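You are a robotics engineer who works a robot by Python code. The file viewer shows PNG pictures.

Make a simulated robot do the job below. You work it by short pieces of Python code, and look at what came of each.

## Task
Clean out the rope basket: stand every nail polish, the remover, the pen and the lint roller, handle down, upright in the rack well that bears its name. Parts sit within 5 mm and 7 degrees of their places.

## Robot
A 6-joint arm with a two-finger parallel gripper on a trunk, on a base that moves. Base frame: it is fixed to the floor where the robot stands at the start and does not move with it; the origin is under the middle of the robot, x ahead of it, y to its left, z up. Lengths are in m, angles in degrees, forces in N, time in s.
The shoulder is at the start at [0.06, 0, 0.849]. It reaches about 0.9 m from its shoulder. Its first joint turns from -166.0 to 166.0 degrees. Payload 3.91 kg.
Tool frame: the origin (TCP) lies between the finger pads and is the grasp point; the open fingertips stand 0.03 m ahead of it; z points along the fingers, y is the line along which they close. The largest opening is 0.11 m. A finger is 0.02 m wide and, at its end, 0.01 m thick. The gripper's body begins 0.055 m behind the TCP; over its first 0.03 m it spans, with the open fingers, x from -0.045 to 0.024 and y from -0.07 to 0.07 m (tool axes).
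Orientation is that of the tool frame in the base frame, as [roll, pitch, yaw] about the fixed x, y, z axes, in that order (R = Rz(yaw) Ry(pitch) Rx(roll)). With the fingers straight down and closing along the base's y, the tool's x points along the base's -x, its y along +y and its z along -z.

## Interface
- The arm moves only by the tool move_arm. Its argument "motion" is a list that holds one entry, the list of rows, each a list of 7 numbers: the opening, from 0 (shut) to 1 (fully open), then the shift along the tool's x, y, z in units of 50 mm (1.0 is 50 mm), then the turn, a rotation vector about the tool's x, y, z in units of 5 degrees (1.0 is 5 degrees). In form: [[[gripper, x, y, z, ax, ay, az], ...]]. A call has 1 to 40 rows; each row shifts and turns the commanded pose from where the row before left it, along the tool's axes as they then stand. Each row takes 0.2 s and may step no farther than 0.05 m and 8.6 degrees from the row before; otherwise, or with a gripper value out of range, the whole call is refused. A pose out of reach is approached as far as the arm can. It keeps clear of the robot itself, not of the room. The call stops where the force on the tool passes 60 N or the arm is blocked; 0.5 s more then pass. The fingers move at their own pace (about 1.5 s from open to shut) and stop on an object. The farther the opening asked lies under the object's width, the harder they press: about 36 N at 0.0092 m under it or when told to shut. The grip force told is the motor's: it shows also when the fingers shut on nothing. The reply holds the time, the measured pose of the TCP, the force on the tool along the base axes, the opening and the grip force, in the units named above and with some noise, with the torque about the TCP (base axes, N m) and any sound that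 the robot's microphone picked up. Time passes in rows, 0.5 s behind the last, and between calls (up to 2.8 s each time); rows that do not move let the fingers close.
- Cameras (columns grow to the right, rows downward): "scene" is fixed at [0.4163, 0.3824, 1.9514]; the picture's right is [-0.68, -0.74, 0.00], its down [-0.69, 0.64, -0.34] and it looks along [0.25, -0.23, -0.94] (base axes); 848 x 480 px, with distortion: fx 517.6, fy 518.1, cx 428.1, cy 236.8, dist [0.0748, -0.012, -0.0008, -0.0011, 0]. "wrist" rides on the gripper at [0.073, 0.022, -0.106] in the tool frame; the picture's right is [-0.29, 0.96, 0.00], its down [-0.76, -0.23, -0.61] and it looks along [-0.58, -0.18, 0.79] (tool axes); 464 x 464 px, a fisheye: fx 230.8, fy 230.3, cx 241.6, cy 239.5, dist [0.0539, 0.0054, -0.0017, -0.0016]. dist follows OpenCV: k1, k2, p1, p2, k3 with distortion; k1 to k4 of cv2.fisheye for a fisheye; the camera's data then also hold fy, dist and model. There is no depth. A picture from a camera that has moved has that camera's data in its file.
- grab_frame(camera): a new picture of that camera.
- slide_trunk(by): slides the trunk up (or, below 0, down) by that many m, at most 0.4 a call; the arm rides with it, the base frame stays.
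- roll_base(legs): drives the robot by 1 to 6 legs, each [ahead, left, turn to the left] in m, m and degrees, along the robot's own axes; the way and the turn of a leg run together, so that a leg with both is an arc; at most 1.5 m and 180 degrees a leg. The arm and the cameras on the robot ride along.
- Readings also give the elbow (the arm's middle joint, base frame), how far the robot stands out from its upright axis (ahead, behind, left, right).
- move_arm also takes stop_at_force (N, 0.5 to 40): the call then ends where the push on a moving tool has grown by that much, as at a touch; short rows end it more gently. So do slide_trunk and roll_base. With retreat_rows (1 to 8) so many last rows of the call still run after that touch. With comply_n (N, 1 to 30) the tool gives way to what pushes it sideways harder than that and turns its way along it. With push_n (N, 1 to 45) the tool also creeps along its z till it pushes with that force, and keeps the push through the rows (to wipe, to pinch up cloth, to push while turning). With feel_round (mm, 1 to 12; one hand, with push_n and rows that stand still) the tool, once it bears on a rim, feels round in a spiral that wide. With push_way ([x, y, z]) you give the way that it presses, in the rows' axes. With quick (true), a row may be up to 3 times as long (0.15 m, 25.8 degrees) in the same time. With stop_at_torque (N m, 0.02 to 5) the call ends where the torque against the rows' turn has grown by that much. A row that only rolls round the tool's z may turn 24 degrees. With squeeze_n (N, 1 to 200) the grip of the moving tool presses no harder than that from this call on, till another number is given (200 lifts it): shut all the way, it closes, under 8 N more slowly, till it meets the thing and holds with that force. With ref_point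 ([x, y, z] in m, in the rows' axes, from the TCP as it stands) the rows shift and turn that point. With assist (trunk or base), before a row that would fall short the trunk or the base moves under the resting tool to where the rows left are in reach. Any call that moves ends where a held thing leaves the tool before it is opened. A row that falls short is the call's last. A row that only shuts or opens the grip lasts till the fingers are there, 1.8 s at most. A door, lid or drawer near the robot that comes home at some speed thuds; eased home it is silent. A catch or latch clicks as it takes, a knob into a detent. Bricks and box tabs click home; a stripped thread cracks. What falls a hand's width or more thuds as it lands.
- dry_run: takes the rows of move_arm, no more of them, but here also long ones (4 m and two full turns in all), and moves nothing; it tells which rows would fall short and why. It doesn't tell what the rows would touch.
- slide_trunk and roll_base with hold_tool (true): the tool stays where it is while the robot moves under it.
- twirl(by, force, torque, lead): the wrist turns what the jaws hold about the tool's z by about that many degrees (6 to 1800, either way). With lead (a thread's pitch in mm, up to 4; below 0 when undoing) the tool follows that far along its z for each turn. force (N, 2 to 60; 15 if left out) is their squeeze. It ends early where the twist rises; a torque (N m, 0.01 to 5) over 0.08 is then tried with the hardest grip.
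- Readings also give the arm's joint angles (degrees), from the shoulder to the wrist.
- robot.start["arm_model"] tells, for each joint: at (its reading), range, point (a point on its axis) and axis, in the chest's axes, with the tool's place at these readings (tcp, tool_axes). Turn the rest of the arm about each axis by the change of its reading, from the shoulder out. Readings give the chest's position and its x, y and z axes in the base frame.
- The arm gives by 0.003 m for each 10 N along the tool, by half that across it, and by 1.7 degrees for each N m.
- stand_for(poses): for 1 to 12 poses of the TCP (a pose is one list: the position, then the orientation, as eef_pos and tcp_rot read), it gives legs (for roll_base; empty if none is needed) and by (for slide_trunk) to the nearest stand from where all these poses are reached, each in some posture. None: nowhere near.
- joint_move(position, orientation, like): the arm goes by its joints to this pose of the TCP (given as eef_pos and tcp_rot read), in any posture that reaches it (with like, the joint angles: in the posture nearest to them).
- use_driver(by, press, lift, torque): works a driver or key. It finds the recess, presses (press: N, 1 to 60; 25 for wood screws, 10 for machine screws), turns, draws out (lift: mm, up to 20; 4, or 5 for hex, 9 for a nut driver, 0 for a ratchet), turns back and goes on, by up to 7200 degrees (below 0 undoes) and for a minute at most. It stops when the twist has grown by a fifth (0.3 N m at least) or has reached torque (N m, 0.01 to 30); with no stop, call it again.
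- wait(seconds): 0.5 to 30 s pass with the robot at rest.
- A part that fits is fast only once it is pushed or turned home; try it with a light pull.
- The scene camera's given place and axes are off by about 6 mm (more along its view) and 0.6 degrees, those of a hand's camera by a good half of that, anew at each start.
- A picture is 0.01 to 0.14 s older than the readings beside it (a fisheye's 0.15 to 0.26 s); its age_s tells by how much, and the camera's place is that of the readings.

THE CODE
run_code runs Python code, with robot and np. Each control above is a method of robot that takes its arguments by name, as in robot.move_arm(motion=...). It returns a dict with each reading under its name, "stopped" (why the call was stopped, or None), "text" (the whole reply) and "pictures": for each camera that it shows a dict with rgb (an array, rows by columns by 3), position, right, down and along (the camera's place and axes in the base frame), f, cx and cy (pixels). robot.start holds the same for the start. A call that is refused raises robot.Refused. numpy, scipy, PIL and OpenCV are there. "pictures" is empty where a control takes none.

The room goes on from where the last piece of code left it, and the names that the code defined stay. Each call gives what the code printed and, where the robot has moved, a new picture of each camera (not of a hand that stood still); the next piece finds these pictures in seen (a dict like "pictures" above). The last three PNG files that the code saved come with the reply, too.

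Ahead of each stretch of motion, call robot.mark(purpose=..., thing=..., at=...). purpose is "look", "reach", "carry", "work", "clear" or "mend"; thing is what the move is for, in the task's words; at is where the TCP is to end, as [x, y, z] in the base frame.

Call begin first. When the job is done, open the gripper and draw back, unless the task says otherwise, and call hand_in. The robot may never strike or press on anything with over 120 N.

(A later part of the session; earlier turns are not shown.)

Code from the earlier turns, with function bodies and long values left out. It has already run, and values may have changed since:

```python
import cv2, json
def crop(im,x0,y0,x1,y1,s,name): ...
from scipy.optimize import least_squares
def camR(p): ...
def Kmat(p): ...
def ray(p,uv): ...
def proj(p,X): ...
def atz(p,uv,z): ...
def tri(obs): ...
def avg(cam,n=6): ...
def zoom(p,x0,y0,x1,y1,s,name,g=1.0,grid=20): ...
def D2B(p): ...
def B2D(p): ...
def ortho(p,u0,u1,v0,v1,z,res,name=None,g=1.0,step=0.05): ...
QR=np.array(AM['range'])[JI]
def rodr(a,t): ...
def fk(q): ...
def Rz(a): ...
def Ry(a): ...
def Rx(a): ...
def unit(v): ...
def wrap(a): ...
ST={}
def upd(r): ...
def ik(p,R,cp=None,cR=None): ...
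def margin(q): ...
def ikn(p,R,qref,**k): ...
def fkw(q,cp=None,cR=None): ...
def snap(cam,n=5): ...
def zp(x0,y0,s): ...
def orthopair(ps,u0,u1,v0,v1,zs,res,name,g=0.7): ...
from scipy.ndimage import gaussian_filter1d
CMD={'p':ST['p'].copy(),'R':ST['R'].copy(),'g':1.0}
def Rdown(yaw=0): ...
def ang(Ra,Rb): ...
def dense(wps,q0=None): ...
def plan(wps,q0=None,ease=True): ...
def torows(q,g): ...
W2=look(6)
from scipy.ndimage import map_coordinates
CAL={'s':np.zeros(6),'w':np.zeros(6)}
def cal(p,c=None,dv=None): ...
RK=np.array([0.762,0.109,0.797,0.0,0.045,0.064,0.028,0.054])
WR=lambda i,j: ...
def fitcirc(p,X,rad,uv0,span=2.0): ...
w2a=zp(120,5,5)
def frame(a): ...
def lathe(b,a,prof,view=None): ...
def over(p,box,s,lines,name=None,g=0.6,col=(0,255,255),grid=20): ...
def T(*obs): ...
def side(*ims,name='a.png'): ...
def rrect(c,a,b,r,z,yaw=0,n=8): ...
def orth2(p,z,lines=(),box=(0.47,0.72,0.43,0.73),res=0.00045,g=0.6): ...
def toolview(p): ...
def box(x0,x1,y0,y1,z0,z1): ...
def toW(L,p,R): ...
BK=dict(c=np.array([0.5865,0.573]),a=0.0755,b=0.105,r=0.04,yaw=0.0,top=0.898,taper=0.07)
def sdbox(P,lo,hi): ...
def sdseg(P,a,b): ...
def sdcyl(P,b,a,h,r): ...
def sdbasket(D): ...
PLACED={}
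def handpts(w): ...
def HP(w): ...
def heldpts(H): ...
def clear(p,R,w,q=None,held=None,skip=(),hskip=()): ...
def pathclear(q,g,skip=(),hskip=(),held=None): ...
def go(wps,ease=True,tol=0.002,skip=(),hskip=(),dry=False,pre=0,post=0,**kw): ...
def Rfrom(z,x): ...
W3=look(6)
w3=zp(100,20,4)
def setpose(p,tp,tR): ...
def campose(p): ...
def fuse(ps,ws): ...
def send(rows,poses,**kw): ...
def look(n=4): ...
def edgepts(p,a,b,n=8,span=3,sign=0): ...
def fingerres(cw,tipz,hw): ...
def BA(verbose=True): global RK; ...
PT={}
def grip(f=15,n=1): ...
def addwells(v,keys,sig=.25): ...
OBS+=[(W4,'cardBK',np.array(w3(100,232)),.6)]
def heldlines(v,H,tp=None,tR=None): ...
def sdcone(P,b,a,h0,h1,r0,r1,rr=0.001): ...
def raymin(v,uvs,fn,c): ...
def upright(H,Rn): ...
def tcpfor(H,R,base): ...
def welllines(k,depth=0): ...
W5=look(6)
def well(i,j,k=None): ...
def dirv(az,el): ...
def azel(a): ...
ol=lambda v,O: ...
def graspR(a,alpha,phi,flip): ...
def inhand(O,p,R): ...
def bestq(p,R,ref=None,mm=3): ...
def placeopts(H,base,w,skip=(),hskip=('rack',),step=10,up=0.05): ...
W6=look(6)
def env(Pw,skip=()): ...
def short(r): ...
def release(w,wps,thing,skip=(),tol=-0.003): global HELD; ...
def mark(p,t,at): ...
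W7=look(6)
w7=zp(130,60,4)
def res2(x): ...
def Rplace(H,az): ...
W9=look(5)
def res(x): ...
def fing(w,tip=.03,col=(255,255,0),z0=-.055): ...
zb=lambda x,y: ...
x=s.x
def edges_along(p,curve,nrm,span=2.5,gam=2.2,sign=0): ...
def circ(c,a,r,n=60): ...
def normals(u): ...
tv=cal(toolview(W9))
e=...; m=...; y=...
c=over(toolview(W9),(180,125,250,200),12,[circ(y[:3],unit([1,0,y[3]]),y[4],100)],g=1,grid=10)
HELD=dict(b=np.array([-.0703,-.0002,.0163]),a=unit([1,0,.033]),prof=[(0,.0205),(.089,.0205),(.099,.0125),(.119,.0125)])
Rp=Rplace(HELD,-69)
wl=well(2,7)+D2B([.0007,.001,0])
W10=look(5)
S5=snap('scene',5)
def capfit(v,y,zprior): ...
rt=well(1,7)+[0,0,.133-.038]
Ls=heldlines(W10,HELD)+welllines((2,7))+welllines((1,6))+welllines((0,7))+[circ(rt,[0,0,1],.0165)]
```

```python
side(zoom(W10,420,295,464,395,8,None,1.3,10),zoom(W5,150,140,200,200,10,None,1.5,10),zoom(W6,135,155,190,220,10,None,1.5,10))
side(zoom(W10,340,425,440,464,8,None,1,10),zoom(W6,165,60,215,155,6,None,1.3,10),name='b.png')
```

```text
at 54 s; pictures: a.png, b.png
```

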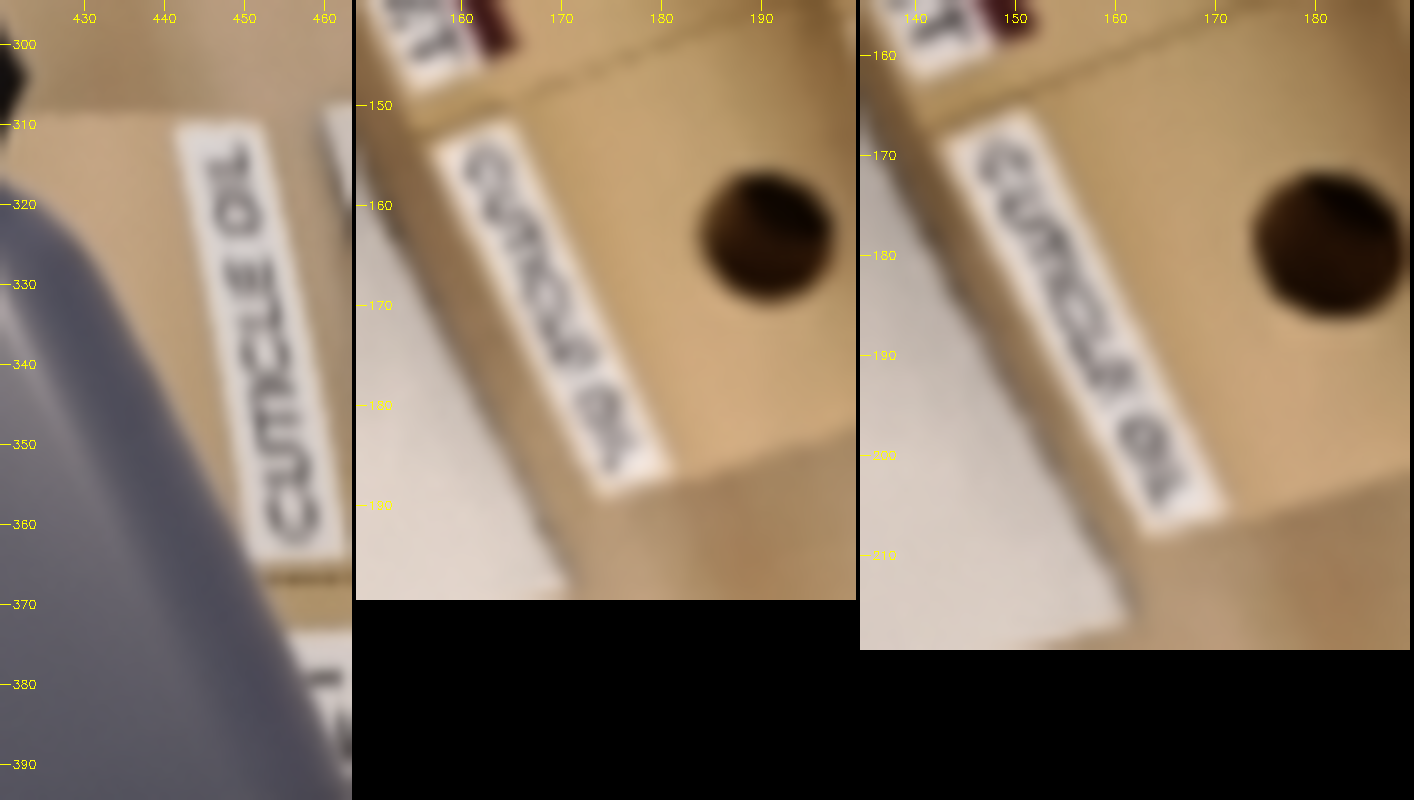

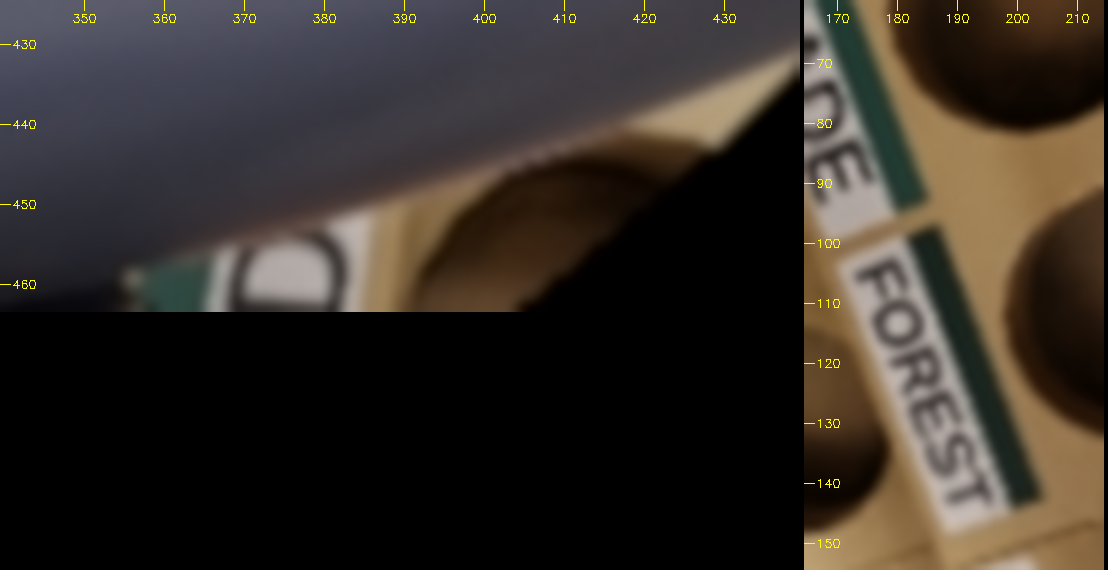

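```python
z10=zp(420,295,8);z5=lambda x,y:zp(150,140,10)(x-356,y);z6=lambda x,y:zp(135,155,10)(x-860,y)
for k,a,b,c in[('L0a',(174,123),(677,476),(1231,518)),('L0b',(262,121),(603,499),(1152,539)),('L0c',(348,557),(430,146),(940,139)),('L0d',(252,566),(510,117),(1027,107))]:
    OBS+=[(W10,k,np.array(z10(*a)),.4),(W5,k,np.array(z5(*b)),.3),(W6,k,np.array(z6(*c)),.3)]
addwells(W6,[(0,6),(0,7),(1,5),(1,6),(2,5),(2,6),(2,7)])
def BA(verbose=True):
    global RK
    keys=sorted({o[1] for o in OBS if isinstance(o[1],str)}); views=[]
    for o in OBS:
        if not any(o[0] is v for v in views): views.append(o[0])
    vi=np.array([[k for k,v in enumerate(views) if v is o[0]][0] for o in OBS])
    X0=[tri([(cal(o[0]),o[2]) for o in OBS if o[1]==k])[0] for k in keys];N=22
    x0=np.r_[CAL['s'],CAL['w'],RK,.028,.01,np.ravel(X0),np.zeros(6*len(views))]
    uv=np.array([o[2] for o in OBS]);sg=np.array([o[3] for o in OBS])[:,None]
    def res(x):
        X=x[N:N+3*len(keys)].reshape(-1,3);dv=x[N+3*len(keys):].reshape(-1,6)
        Wl={(i,j):well(i,j,x[12:20]) for i in range(3) for j in range(8)}
        PX=np.array([X[keys.index(o[1])] if isinstance(o[1],str) else Wl[o[1]] for o in OBS]);e=np.zeros_like(uv);pr=[]
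        for k,v in enumerate(views):
            fe=v['model']=='fisheye'
            e[vi==k]=proj(cal(v,x[6:12] if fe else x[:6],dv[k]),PX[vi==k])-uv[vi==k]
            pr.append(dv[k]/(np.r_[[.0006]*3,[np.radians(.15)]*3] if fe else 1e-6))
        pl=[(X[i,2]-x[14]-.0003)/.0003 for i,k in enumerate(keys) if k.startswith('L0')]
        return np.r_[(e/sg).ravel(),x[:6]/np.r_[.005,.005,.009,[np.radians(.5)]*3],x[6:12]/np.r_[.003,.003,.005,[np.radians(.4)]*3],np.ravel(pr),fingerres(x[6:12],x[20],x[21]),pl]
    s=least_squares(res,x0,x_scale=1e-3,loss='soft_l1',f_scale=2)
    x=s.x;CAL['s']=x[:6];CAL['w']=x[6:12];RK=x[12:20];sd=np.sqrt(np.diag(np.linalg.inv(s.jac.T@s.jac)))
    print('scene',x[:3]*1e3,np.degrees(x[3:6]),'\nwrist',x[6:9]*1e3,np.degrees(x[9:12]),'sd',sd[6:9]*1e3,'\nRK',RK,'sd',sd[12:15],'tip',x[20:22],sd[20])
    e=res(x)[:2*len(OBS)].reshape(-1,2)*sg
    for k,X in zip(keys,x[N:N+3*len(keys)].reshape(-1,3)): PT[k]=X
    for k,v in enumerate(views): v['dv']=x[N+3*len(keys):].reshape(-1,6)[k]
    if verbose:
        for k in range(len(views)): print(k,(vi==k).sum(),'rms %.2f'%np.sqrt((e[vi==k]**2).mean()),np.round(x[N+3*len(keys):].reshape(-1,6)[k]*[1e3,1e3,1e3,57,57,57],2))
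    return e
e=BA();print({k:B2D(v) for k,v in PT.items() if k.startswith('card')})
y2=capfit(W10,y,0);print(y2)
Hn=dict(b=y2[:3]-unit([1,0,y2[3]])*.119,a=unit([1,0,y2[3]]),prof=HELD['prof']);print(Hn['b'],B2D(CMD['p']+CMD['R']@Hn['b']-well(2,7)),B2D(CMD['R']@Hn['a']))
Ls=heldlines(W10,Hn)+welllines((2,7))+welllines((0,5))
side(over(W10,(170,130,464,464),2,Ls,g=.8),over(S5,(500,35,560,95),9,Ls+toW(fing(.0392,.027),CMD['p'],CMD['R']),g=.8,grid=10))
```

```text
(0, 6) [-0.3 -0.3] 35.7 | (0, 7) [-0.2 -0.3] 16.6 | (1, 5) [-0.2 -0.6] 36.0 | (1, 6) [-0.1 -0.5] 35.9 | (2, 5) [ 0.4 -0.7] 36.0 | (2, 6) [ 0.4 -0.7] 36.1 | (2, 7) [ 0.4 -0.8] 45.4 | 
scene [ 2.4585 -2.4125  1.8552] [-0.4656  0.0326  0.1743] 
wrist [ 1.7432 -4.0628  4.666 ] [0.1778 0.1254 0.7376] sd [0.3178 0.5229 0.7265] 
RK [ 0.7545  0.1144  0.792  -0.2125  0.046   0.064   0.0261  0.0549] sd [0.0006 0.0004 0.001 ] tip [0.0281 0.0097] 0.0009405128805256609
0 32 rms 0.10 [ 0. -0.  0. -0.  0.  0.]
1 15 rms 0.11 [ 0.06 -0.06  0.   -0.02  0.    0.08]
2 26 rms 0.19 [ 0.17 -0.13 -0.23 -0.02  0.01 -0.13]
3 4 rms 0.71 [ 0.05  0.   -0.02  0.04  0.03  0.18]
4 10 rms 0.35 [-0.44 -0.27 -0.04  0.08 -0.13  0.  ]
5 15 rms 0.07 [ 0.36 -0.37 -0.07  0.1   0.06  0.05]
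6 14 rms 0.10 [ 0.02  0.16 -0.32 -0.04 -0.06 -0.08]
7 4 rms 0.26 [-0.12 -0.03 -0.17 -0.01 -0.   -0.01]
8 11 rms 0.10 [-0.2   0.01  0.47 -0.02  0.05  0.06]
{'cardBK': array([0.687 , 0.1537, 0.7604]), 'cardBL': array([0.495 , 0.1528, 0.7621]), 'cardTL': array([0.6474, 0.1522, 1.0202]), 'cardTR': array([ 0.6483, -0.2681,  1.0218])}
[ 0.0477 -0.0008  0.0217  0.0309  0.0125]
[-0.0712 -0.0008  0.018 ] [-0.0004 -0.0018 -0.0044] [-0.0035  0.0048  1.    ]
at 54 s; pictures: a.png
```

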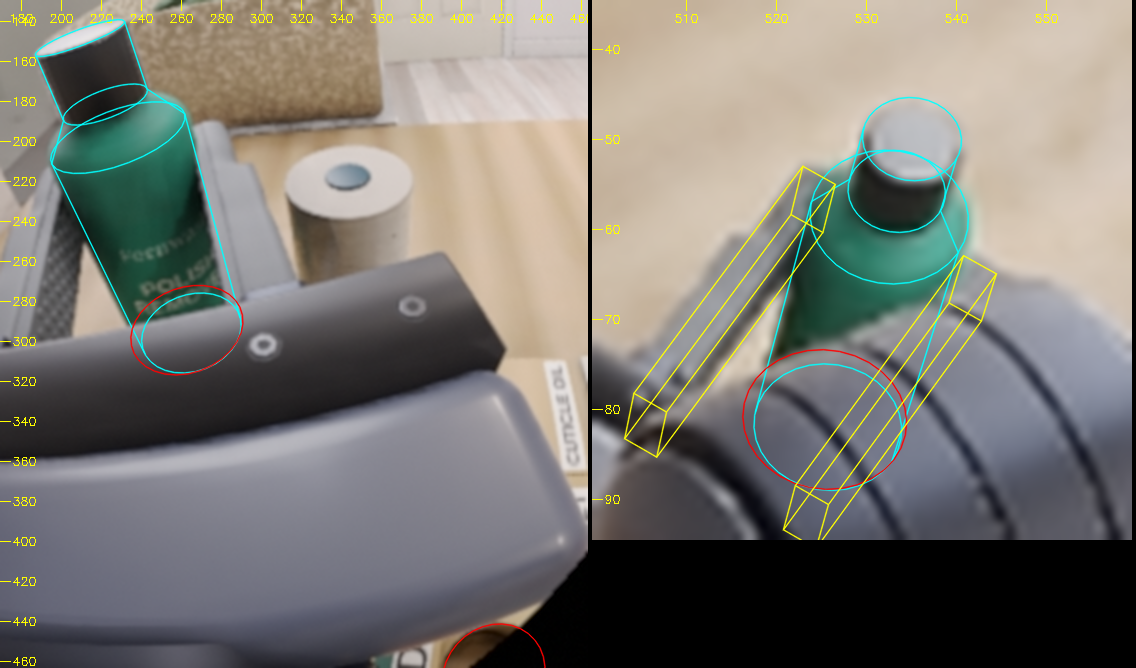

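```python
HELD=Hn;ZD=0.759;BK['top']=0.892
p0=CMD['p'].copy();sh=D2B([.0012,.0028,0])
r=go([dict(p=p0+sh+[0,0,.002],v=0.003,b=0),dict(p=p0+sh-[0,0,.021],v=0.004)],hskip=('rack',),tol=-0.005,stop_at_force=4)
print('base rel. well',B2D(CMD['p']+CMD['R']@HELD['b']-well(2,7)))
```

```text
rows 9 clear -0.0041 rack body row 9 jmargin 36
t56 D[ 0.8724 -0.1988  0.8939] err[  1.3   0.8 -16.4] w0.0392 gf20 F[-0.7, -1.7, -0.5] T[0.05, 0.06, -0.01] q[  17   77   75 -118   78  -25] STOP: stopped in row 8: the force on the tool changed by as much as was asked; the commanded pose now lies on the row's line, as far along as the tool got
base rel. well [ 0.0006 -0.0008 -0.0209]
at 56 s; pictures: scene, wrist
```

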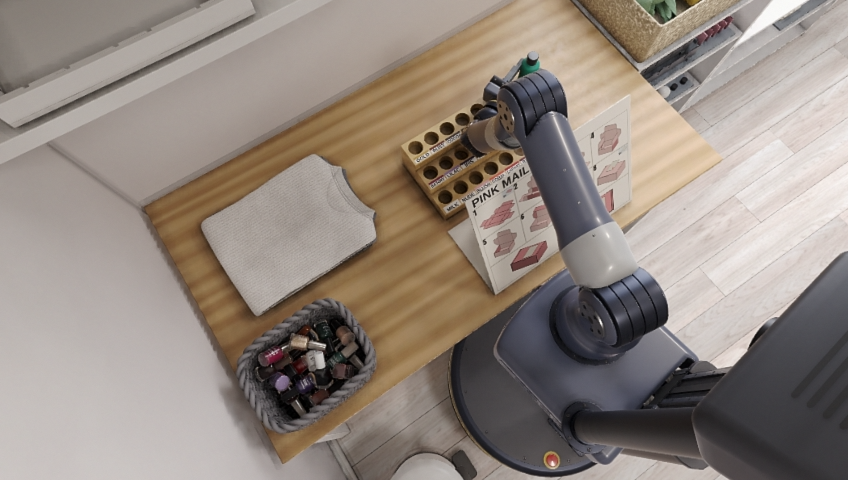

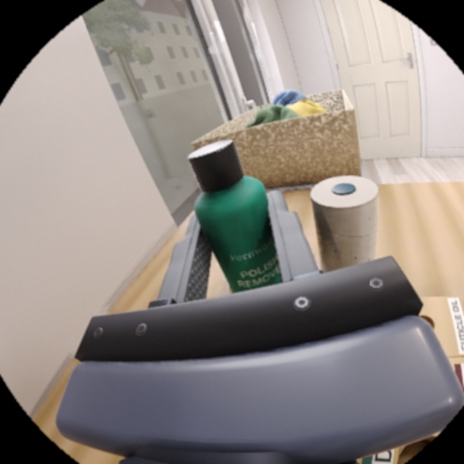

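```python
S6=snap('scene',10)
side(zoom(S6,245,310,370,425,9,None,.6,10))
side(orth2(W2,0.83,res=0.0004,box=(0.5,0.68,0.46,0.70)),orth2(S6,0.83,res=0.0004,box=(0.5,0.68,0.46,0.70)),name='b.png')
side(orth2(W7,0.83,res=0.0004,box=(0.5,0.68,0.46,0.70)),orth2(W3,0.83,res=0.0004,box=(0.5,0.68,0.46,0.70)),name='c.png')
```

```text
at 56 s; pictures: a.png, b.png, c.png
```

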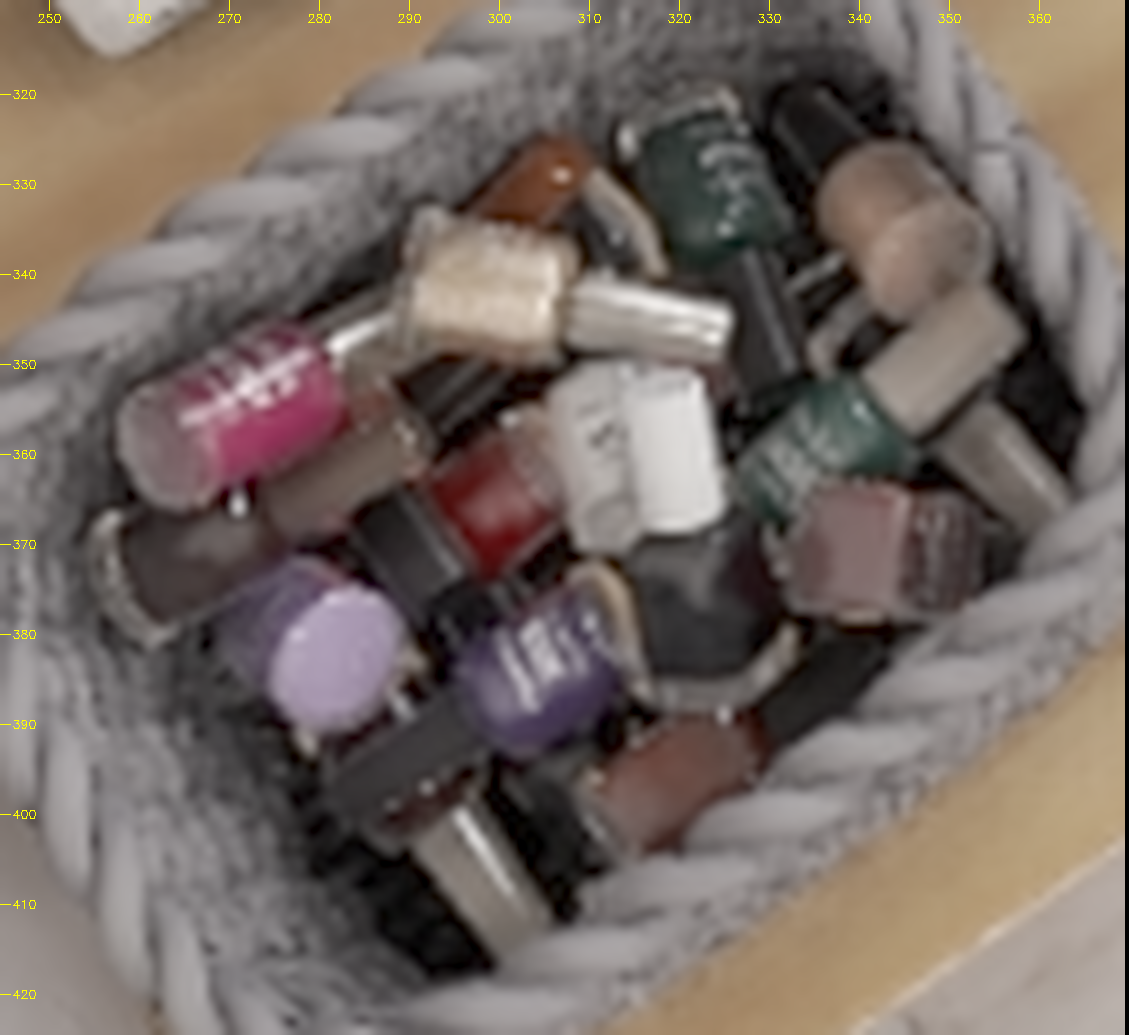

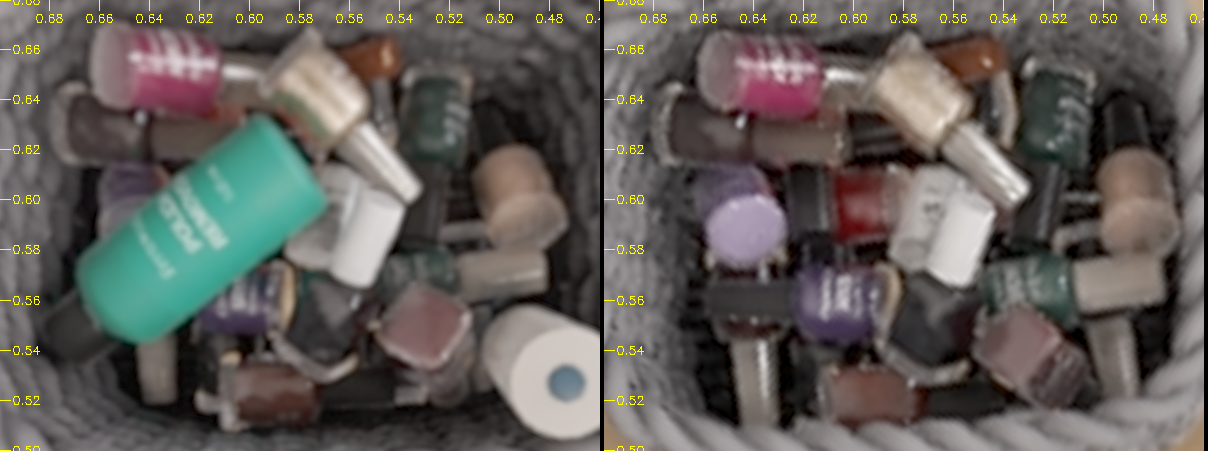

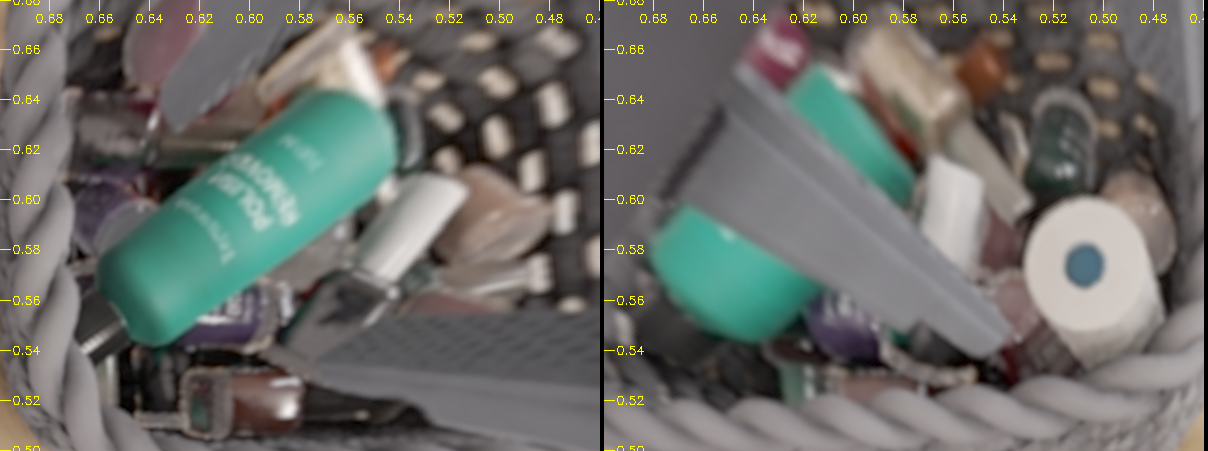

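```python
s6=zp(245,310,9)
def bottle(top,low,L=0.075,capL=0.03,rc=0.009,rb=0.016):
    a=unit(top-low);O=dict(b=top-a*L,a=a,prof=[(0,rb),(L-capL-.006,rb),(L-capL,rc),(L,rc)],L=L)
    print('  top',B2D(top),'base',B2D(O['b']),'az/el',np.round(azel(a)),'len %.3f'%np.linalg.norm(top-low));return O
t=T((S6,s6(657,380)),(W2,w2a(586,655)),(W7,w7(414,788)))
l=T((S6,s6(680,510)),(W2,w2a(596,530)),(W7,w7(332,718)))
A=bottle(t,l)
t=T((S6,s6(728,333)),(W2,w2a(541,692)),(W3,w3(618,797)))
l=T((S6,s6(410,283)),(W2,w2a(785,825)),(W3,w3(668,985)))
G=bottle(t,l)
def show(Os,views,name='a.png',size=470,span=0.075,extra=()):
    ims=[];c=np.mean([O['b']+O['a']*O['prof'][-1][0]/2 for O in Os],0)
    for v in views:
        pc=cal(v);u=proj(pc,c);h=int(span/np.linalg.norm(c-pc['position'])*pc['f']);H_,W_=v['rgb'].shape[:2]
        x0=int(np.clip(u[0]-h,0,W_-2*h));y0=int(np.clip(u[1]-h,0,H_-2*h))
        ims.append(over(v,(x0,y0,x0+2*h,y0+2*h),size/(2*h),sum([ol(v,O) for O in Os],[])+list(extra),grid=10 if h<50 else 20))
    side(*ims,name=name)
show([A,G],[S6,W2,W7])
```

```text
tri [0.5936 0.5495 0.8543] [array([0.6, 0.8]), array([-0.3,  0.3]), array([1.7, 0. ])]
  tri [0.5683 0.5606 0.8433] [array([0.6, 0.4]), array([0.5, 0.2]), array([0.9, 0.3])]
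  top [0.5936 0.5495 0.8543] base [0.5298 0.5776 0.8264] az/el [-24.  22.] len 0.030
  tri [0.6034 0.5346 0.8222] [array([-0.5, -0.1]), array([ 0.2, -1.5]), array([-1.5,  0. ])]
  tri [0.6519 0.5854 0.8385] [array([ 0.7, -0.8]), array([ 0.8, -0.8]), array([0.4, 0.3])]
  top [0.6034 0.5346 0.8222] base [0.6538 0.5875 0.8392] az/el [-134.  -13.] len 0.072
at 56 s; pictures: a.png
```

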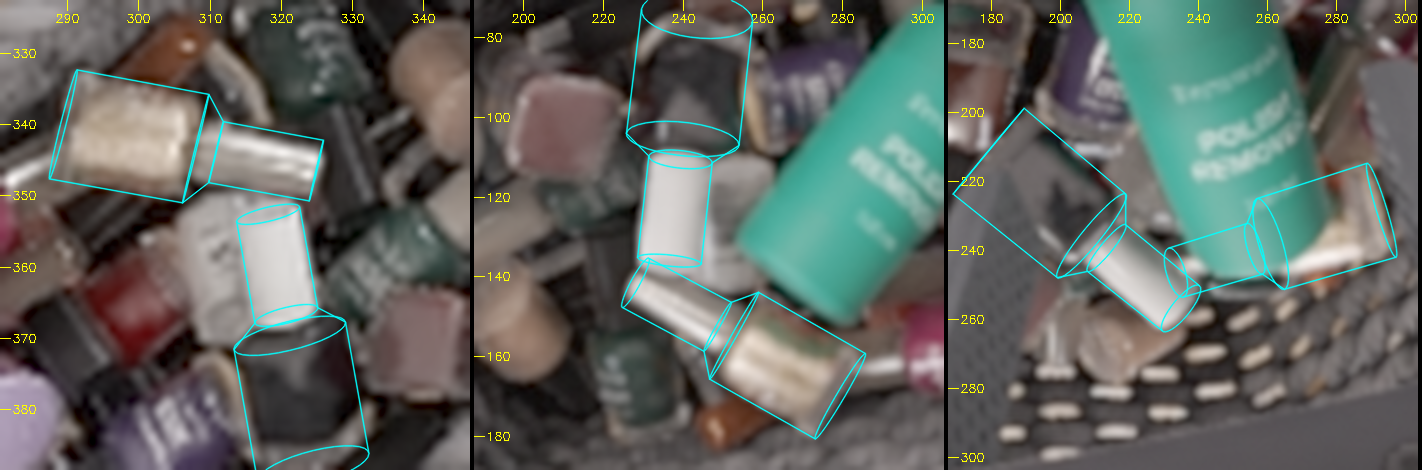

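```python
def gpose(O,alpha,phi,flip,h,dz=0.017):
    R=graspR(O['a'],alpha,phi,flip);return O['b']+O['a']*h-R[:,2]*dz,R
def gsearch(O,h,w,alphas=range(0,125,10),phis=(-30,-15,0,15,30),flips=(1,0),dz=0.017,mc=0.003,top=14,skip=()):
    n=0
    for alpha in alphas:
        line=[]
        for flip in flips:
            for phi in phis:
                p,R=gpose(O,alpha,phi,flip,h,dz);q=bestq(p,R,mm=2)
                if q is None: continue
                c=min(clear(p-R[:,2]*d,R,w,q if d==0 else None,None,skip) for d in(0,.025,.05))
                if c[0]>mc: line.append('f%d/%d:%.0f'%(flip,phi,c[0]*1e3))
        if line: print('alpha',alpha,' '.join(line));n+=1
        if n>=top: break
A=bottle(D2B([.5945,.549,.8545]),D2B([.5683,.5606,.8433]),L=0.068,capL=0.029)
gsearch(A,0.054,0.032,top=7)
PLACED['remover']=[(well(2,7)-[0,0,.032],np.array([0,0,1.]),.095,.021),(well(2,7)-[0,0,.032],np.array([0,0,1.]),.119,.013)]
z=CMD['R'][:,2]
r=release(0.050,[dict(p=CMD['p']-z*0.012+[0,0,.004],v=0.012),dict(p=CMD['p']-z*0.05+[0,0,.02],v=0.025),dict(p=CMD['p']-z*0.08+[0,0,.07],v=0.035)],'remover',skip=('remover',),tol=-0.004)
```

```text
top [0.5945 0.549  0.8545] base [0.5366 0.5746 0.8297] az/el [-24.  21.] len 0.031
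alpha 30 f0/0:6 f0/15:4
alpha 40 f0/-15:5 f0/0:20 f0/15:10
alpha 50 f1/0:17 f1/15:8 f0/-15:17 f0/0:33 f0/15:16
alpha 60 f1/-15:15 f1/0:31 f1/15:17 f0/-30:10 f0/-15:28 f0/0:42 f0/15:22
alpha 70 f1/-30:8 f1/-15:27 f1/0:44 f1/15:24 f1/30:3 f0/-30:21 f0/-15:39 f0/0:36 f0/15:23 f0/30:3
alpha 80 f1/-15:38 f1/0:37 f1/15:24 f1/30:6 f0/-15:34 f0/0:24 f0/15:10
alpha 90 f1/-15:19 f1/0:25 f1/15:12 f0/-15:20 f0/0:11
  clear 0.0009 rack body row 1
t59 D[ 0.8443 -0.1212  0.9617] err[0.7 2.7 0.6] w0.0503 gf0 F[-0.9, -0.8, 0.5] T[0.02, 0.05, 0.01] q[   8   66   87 -109   83  -26]
at 59 s; pictures: scene, wrist
```

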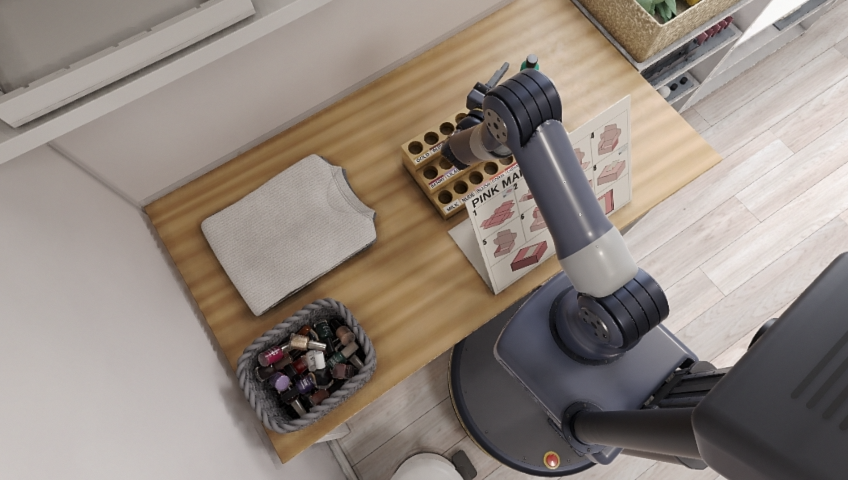

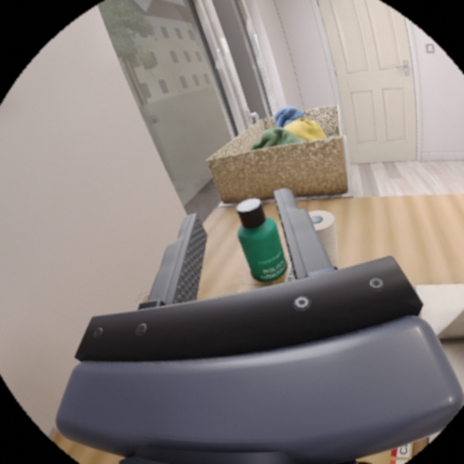

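```python
def solve(p,R,ref=None,mm=1.5):
    ref=ST['q'] if ref is None else ref
    s=[q for q in ik(p,R) if margin(q)>mm]
    if not s: raise ValueError('no ik %s'%ik(p,R))
    s2=[q for q in s if q[4]*ref[4]>0] or s
    return min(s2,key=lambda q:np.abs(q-ref).sum())
def transit(q0,q1,w=None,want=0.02,skip=(),held='cur'):
    """joint waypoints from q0 to q1 with the least lift that keeps clear"""
    held=HELD if held=='cur' else held;w=max(ST['w'],0.03) if w is None else w;best=None
    c0=clear(*fkw(q0)[:2],w,q0,held,skip)[0];c1=clear(*fkw(q1)[:2],w,q1,held,skip)[0]
    for d2,d3,f in[(0,0,.5),(-5,0,.5),(-8,4,.3),(-8,4,.7),(-10,0,.5),(-12,8,.5),(-16,4,.35),(-16,4,.65),(-22,8,.5),(-28,10,.5),(-10,-10,.5),(-34,10,.5),(-20,-10,.5)]:
        qm=q0+(q1-q0)*f+np.array([0,d2,d3,0,-(d2+d3)*.6*np.cos(np.radians((q0[3]+q1[3])/2)),0]);qm=np.clip(qm,QR[:,0]+2,QR[:,1]-2)
        ss=np.linspace(0,1,25)[1:-1];worst=9
        qs=[q0+(qm-q0)*s/f if s<f else qm+(q1-qm)*(s-f)/(1-f) for s in ss]
        qs=list(gaussian_filter1d(np.array([2*q0-x for x in qs[::-1]]+[q0]+qs+[q1]+[2*q1-x for x in qs[::-1]]),2,axis=0)[24:47])
        for s,q in zip(ss,qs):
            need=min(want,c0*.8+s*.15,c1*.8+(1-s)*.15)
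            worst=min(worst,clear(*fkw(q)[:2],w,q,held,skip)[0]-need)
        if best is None or worst>best[0]: best=(worst,qm,d2)
        if worst>=0: break
    if best[0]<0: print('  transit short by',best[0])
    W=dict(j=1,v=.046,wv=8.2)
    return ([dict(q=best[1],b=4,**W)] if best[2] else [])+[dict(q=q1,**W)]
def toP(p,R,g=None,pre=(),post=(),**kw):
    q0=ikn(CMD['p'],CMD['R'],ST['q'])
    if pre: q0=dense(list(pre))[0][-1]
    w=transit(q0,solve(p,R,q0),skip=kw.get('skip',()))
    if g is not None: w[0]['g']=g
    return go(list(pre)+w+list(post),**kw)
def tips(p,R,w,col=(255,255,0)): return toW(fing(w,.028,col,0.005),p,R)
pg,Rg=gpose(A,45,0,1,0.054);print(clear(pg,Rg,.032),solve(pg,Rg))
mark('reach','nail polish with the white cap',pg)
r=toP(pg-Rg[:,2]*0.05,Rg,g=0.36)
V=look(5);show([A],[V,S6],size=650,span=.06,extra=tips(pg,Rg,.032))
```

```text
(0.009843837436477536, 'basket', 'body') [-45.0119  63.3977  63.285   26.3554  61.5697  62.6602]
  transit short by -0.005931185886103873
  rows 25 clear 0.0092 basket finger row 23 jmargin 31
t65 D[0.6065 0.5444 0.9113] err[-0.5  1.   0.5] w0.0399 gf0 F[-0.3, 0.5, -0.2] T[0.03, 0.03, 0.01] q[-43  59  62  25  67  64]
at 65 s; pictures: scene, wrist, a.png
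```

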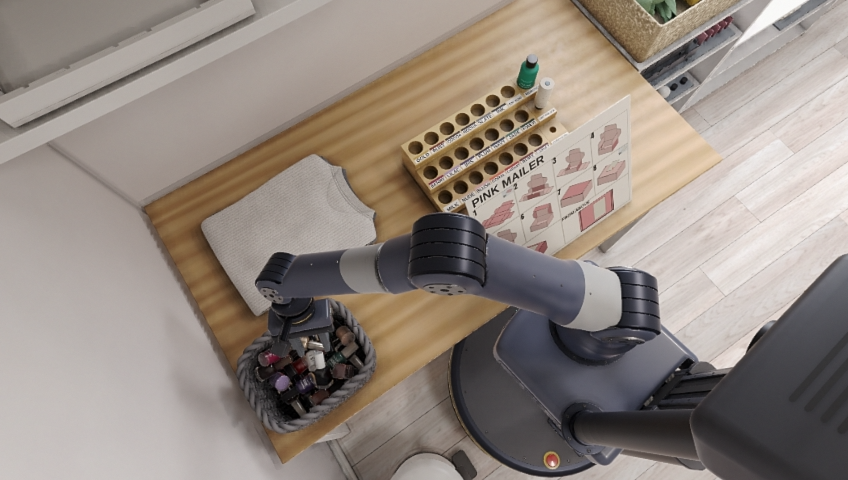

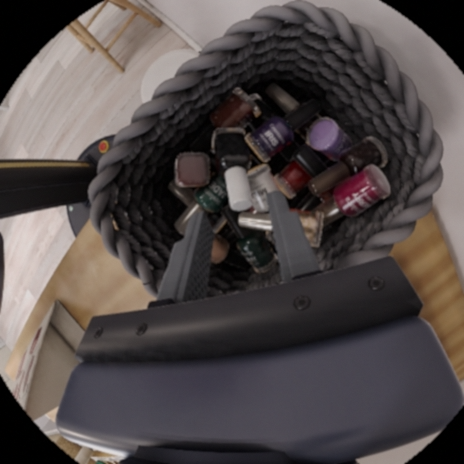

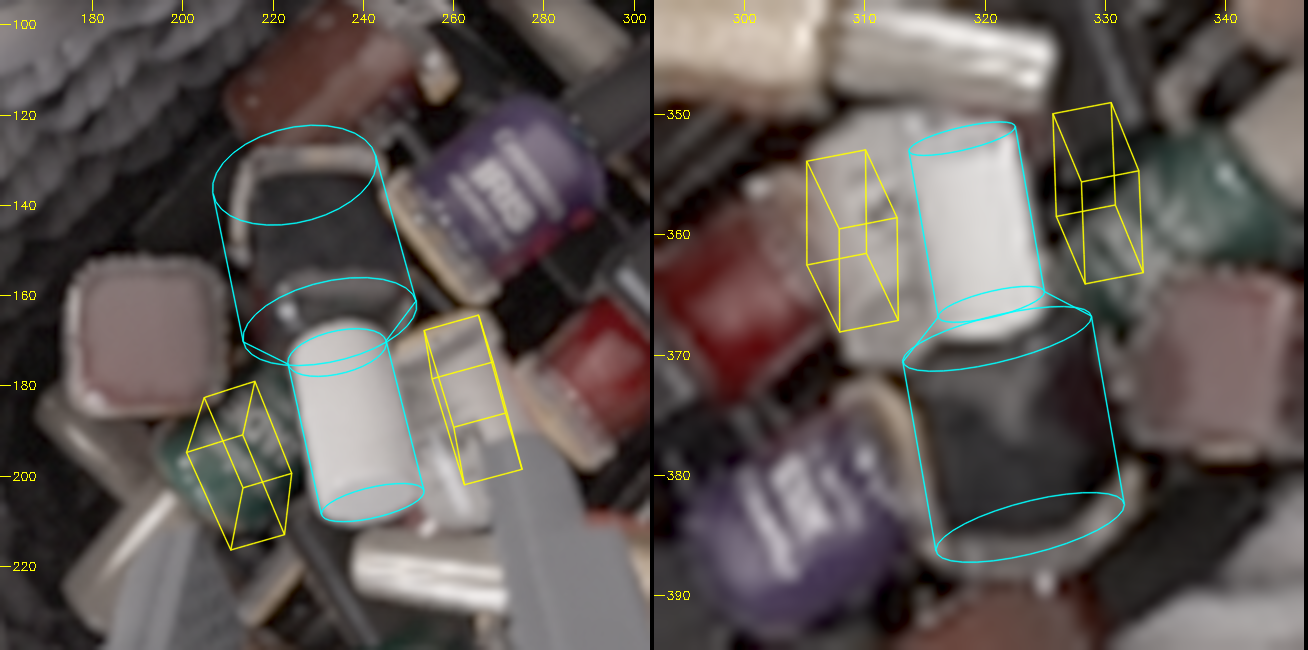

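```python
VA=V
def approach(pg,Rg,w,back=0.022,f=4,tol=0.0,sq=15,close=True,skip=()):
    r=go([dict(p=pg-Rg[:,2]*back,R=Rg,g=w/0.11,v=0.012),dict(p=pg,v=0.005)],tol=tol,stop_at_force=f,skip=skip)
    left=(pg-CMD['p'])@Rg[:,2];print('  left to go %.4f'%left)
    if close and (not r['stopped'] or left<0.004): r=grip(sq)
    return r
A=bottle(D2B([.5945,.5485,.8545]),D2B([.5675,.5595,.8433]),L=0.068,capL=0.031)
pg,Rg=gpose(A,45,0,1,0.055,0.02)
r=approach(pg,Rg,0.031)
V=look(4);show([A],[V],size=600,span=.06)
zoom(VA,150,70,400,290,5,'b.png',.6);
```

```text
top [0.5945 0.5485 0.8545] base [0.5357 0.5724 0.8301] az/el [-22.  21.] len 0.031
  rows 9 clear 0.0120 basket body row 9 jmargin 48
t67 D[0.5932 0.5507 0.8692] err[2.5 0.4 1.1] w0.0310 gf0 F[-0.3, -0.3, 0.3] T[0.0, 0.0, -0.02] q[-44  63  63  26  63  61]
  left to go 0.0006
t69 D[0.5929 0.5506 0.8694] err[1.3 0.1 0.9] w0.0172 gf14 F[-0.4, -0.1, 0.6] T[-0.01, 0.0, 0.02] q[-44  63  63  26  63  61] mean force: [0.13, 0.05, -0.06]
at 69 s; pictures: scene, wrist, a.png, b.png
```

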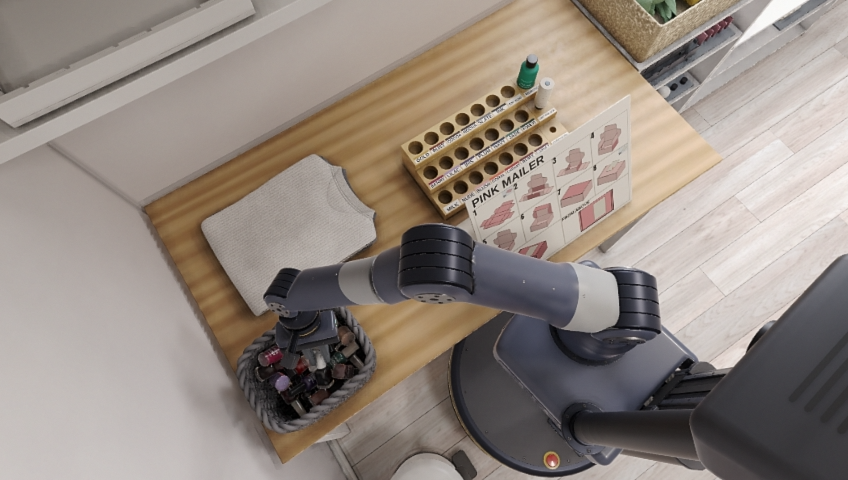

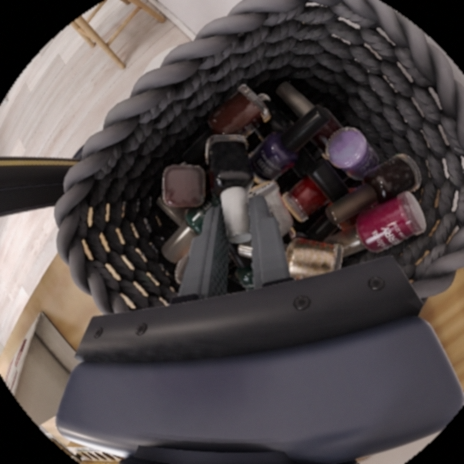

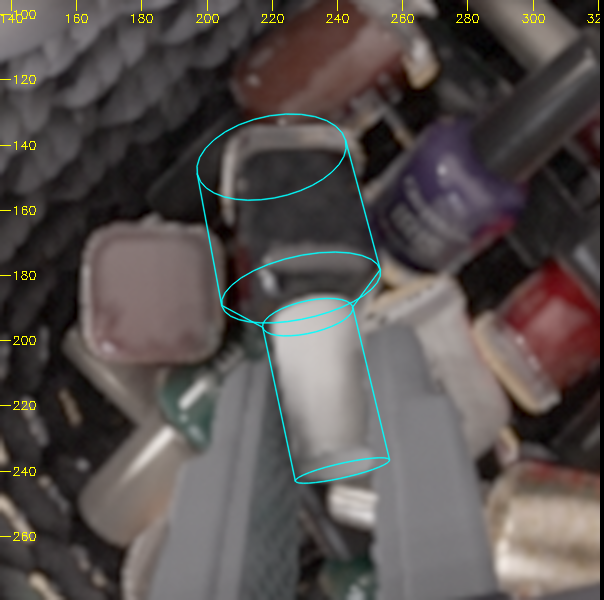

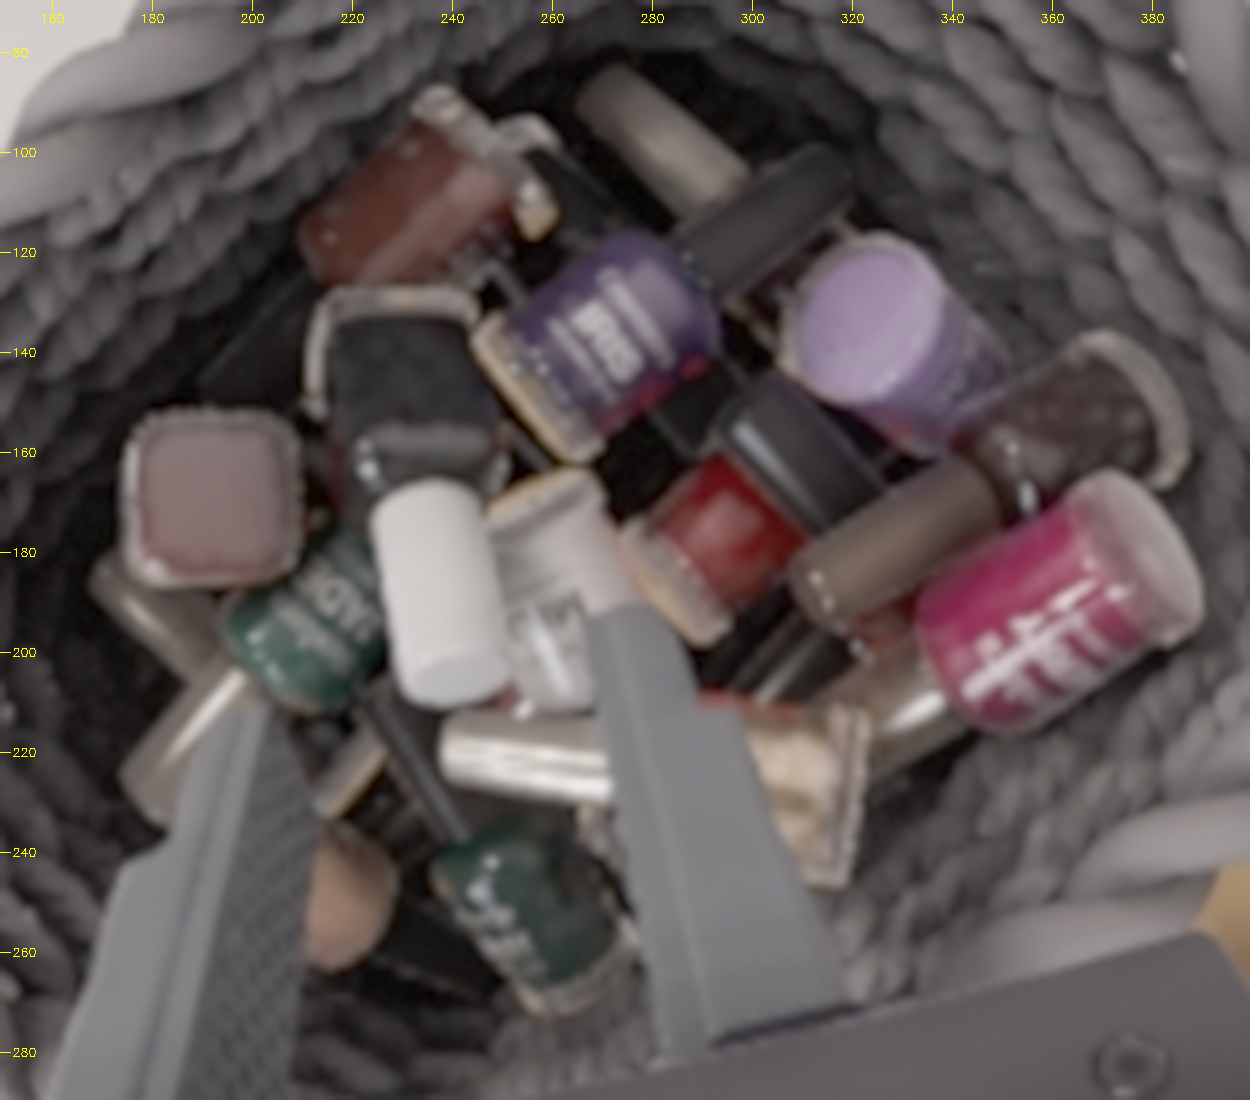

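```python
HELD=inhand(A,CMD['p'],CMD['R']);print(HELD['b'],HELD['a'])
Rv=Rfrom([0,0,-1],CMD['R'][:,0]);p0=CMD['p'].copy()
mark('carry','nail polish with the white cap',D2B([0.59,0.555,0.935]))
r=go([dict(p=p0+[0,0,.02],v=.012),dict(p=D2B([0.59,0.555,0.935]),R=Rv,v=.02)],tol=-.002,squeeze_n=15)
V1=look(3)
r=grip(2,3);V2=look(3)
side(over(V1,(170,80,310,260),3.5,heldlines(V1,HELD)),over(V2,(170,80,310,260),3.5,heldlines(V2,HELD)))
```

```text
[ 0.0398 -0.0009  0.0598] [-0.7093  0.0008 -0.7049]
  rows 7 clear 0.0135 basket body row 1 jmargin 51
t70 D[0.5904 0.5545 0.9359] err[ 0.4 -0.6  0.9] w0.0172 gf14 F[0.2, -0.1, 0.2] T[-0.01, -0.01, 0.0] q[-53  53  66   0  61  84]
t71 D[0.5901 0.5548 0.9361] err[-0.1  0.   0.8] w0.0174 gf4 F[-0.5, 0.1, 0.0] T[-0.01, -0.01, 0.03] q[-53  53  66   0  61  83] mean force: [0.12, -0.13, -0.54]
at 71 s; pictures: scene, wrist, a.png
```

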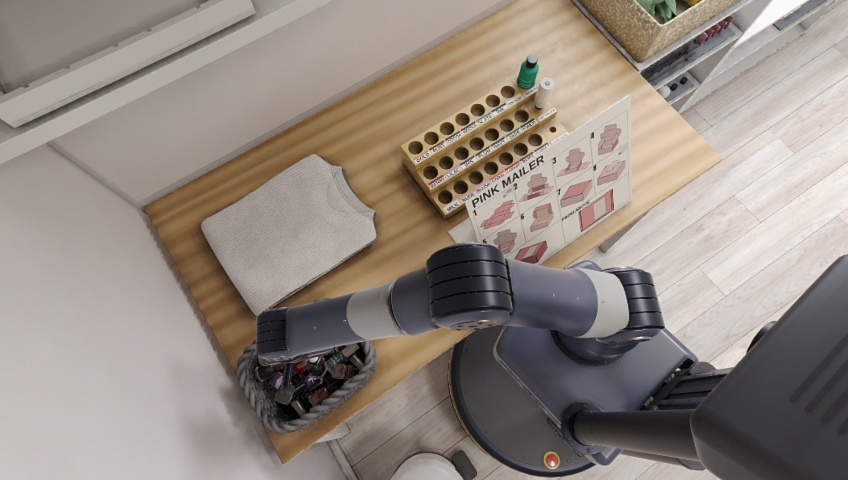

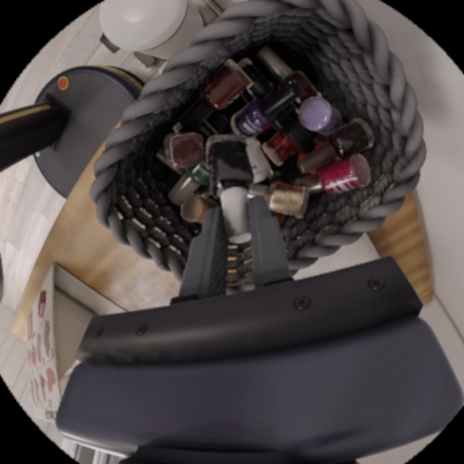

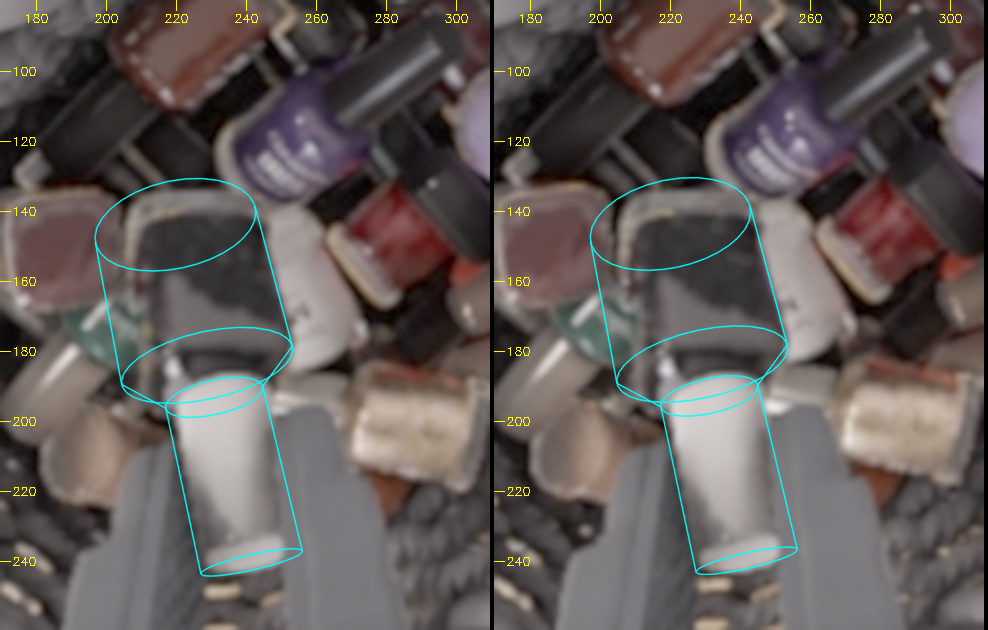

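```python
r=grip(1,6);V2=look(3)
side(over(V2,(170,80,310,260),3.5,heldlines(V2,HELD)))
```

```text
t72 D[0.589  0.5542 0.9343] err[-1.2 -0.4 -1.3] w0.0176 gf4 F[0.2, -0.7, 0.1] T[-0.01, 0.0, -0.01] q[-53  53  66   0  61  84] mean force: [0.01, 0.01, -0.58]
at 72 s; pictures: scene, wrist, a.png
```

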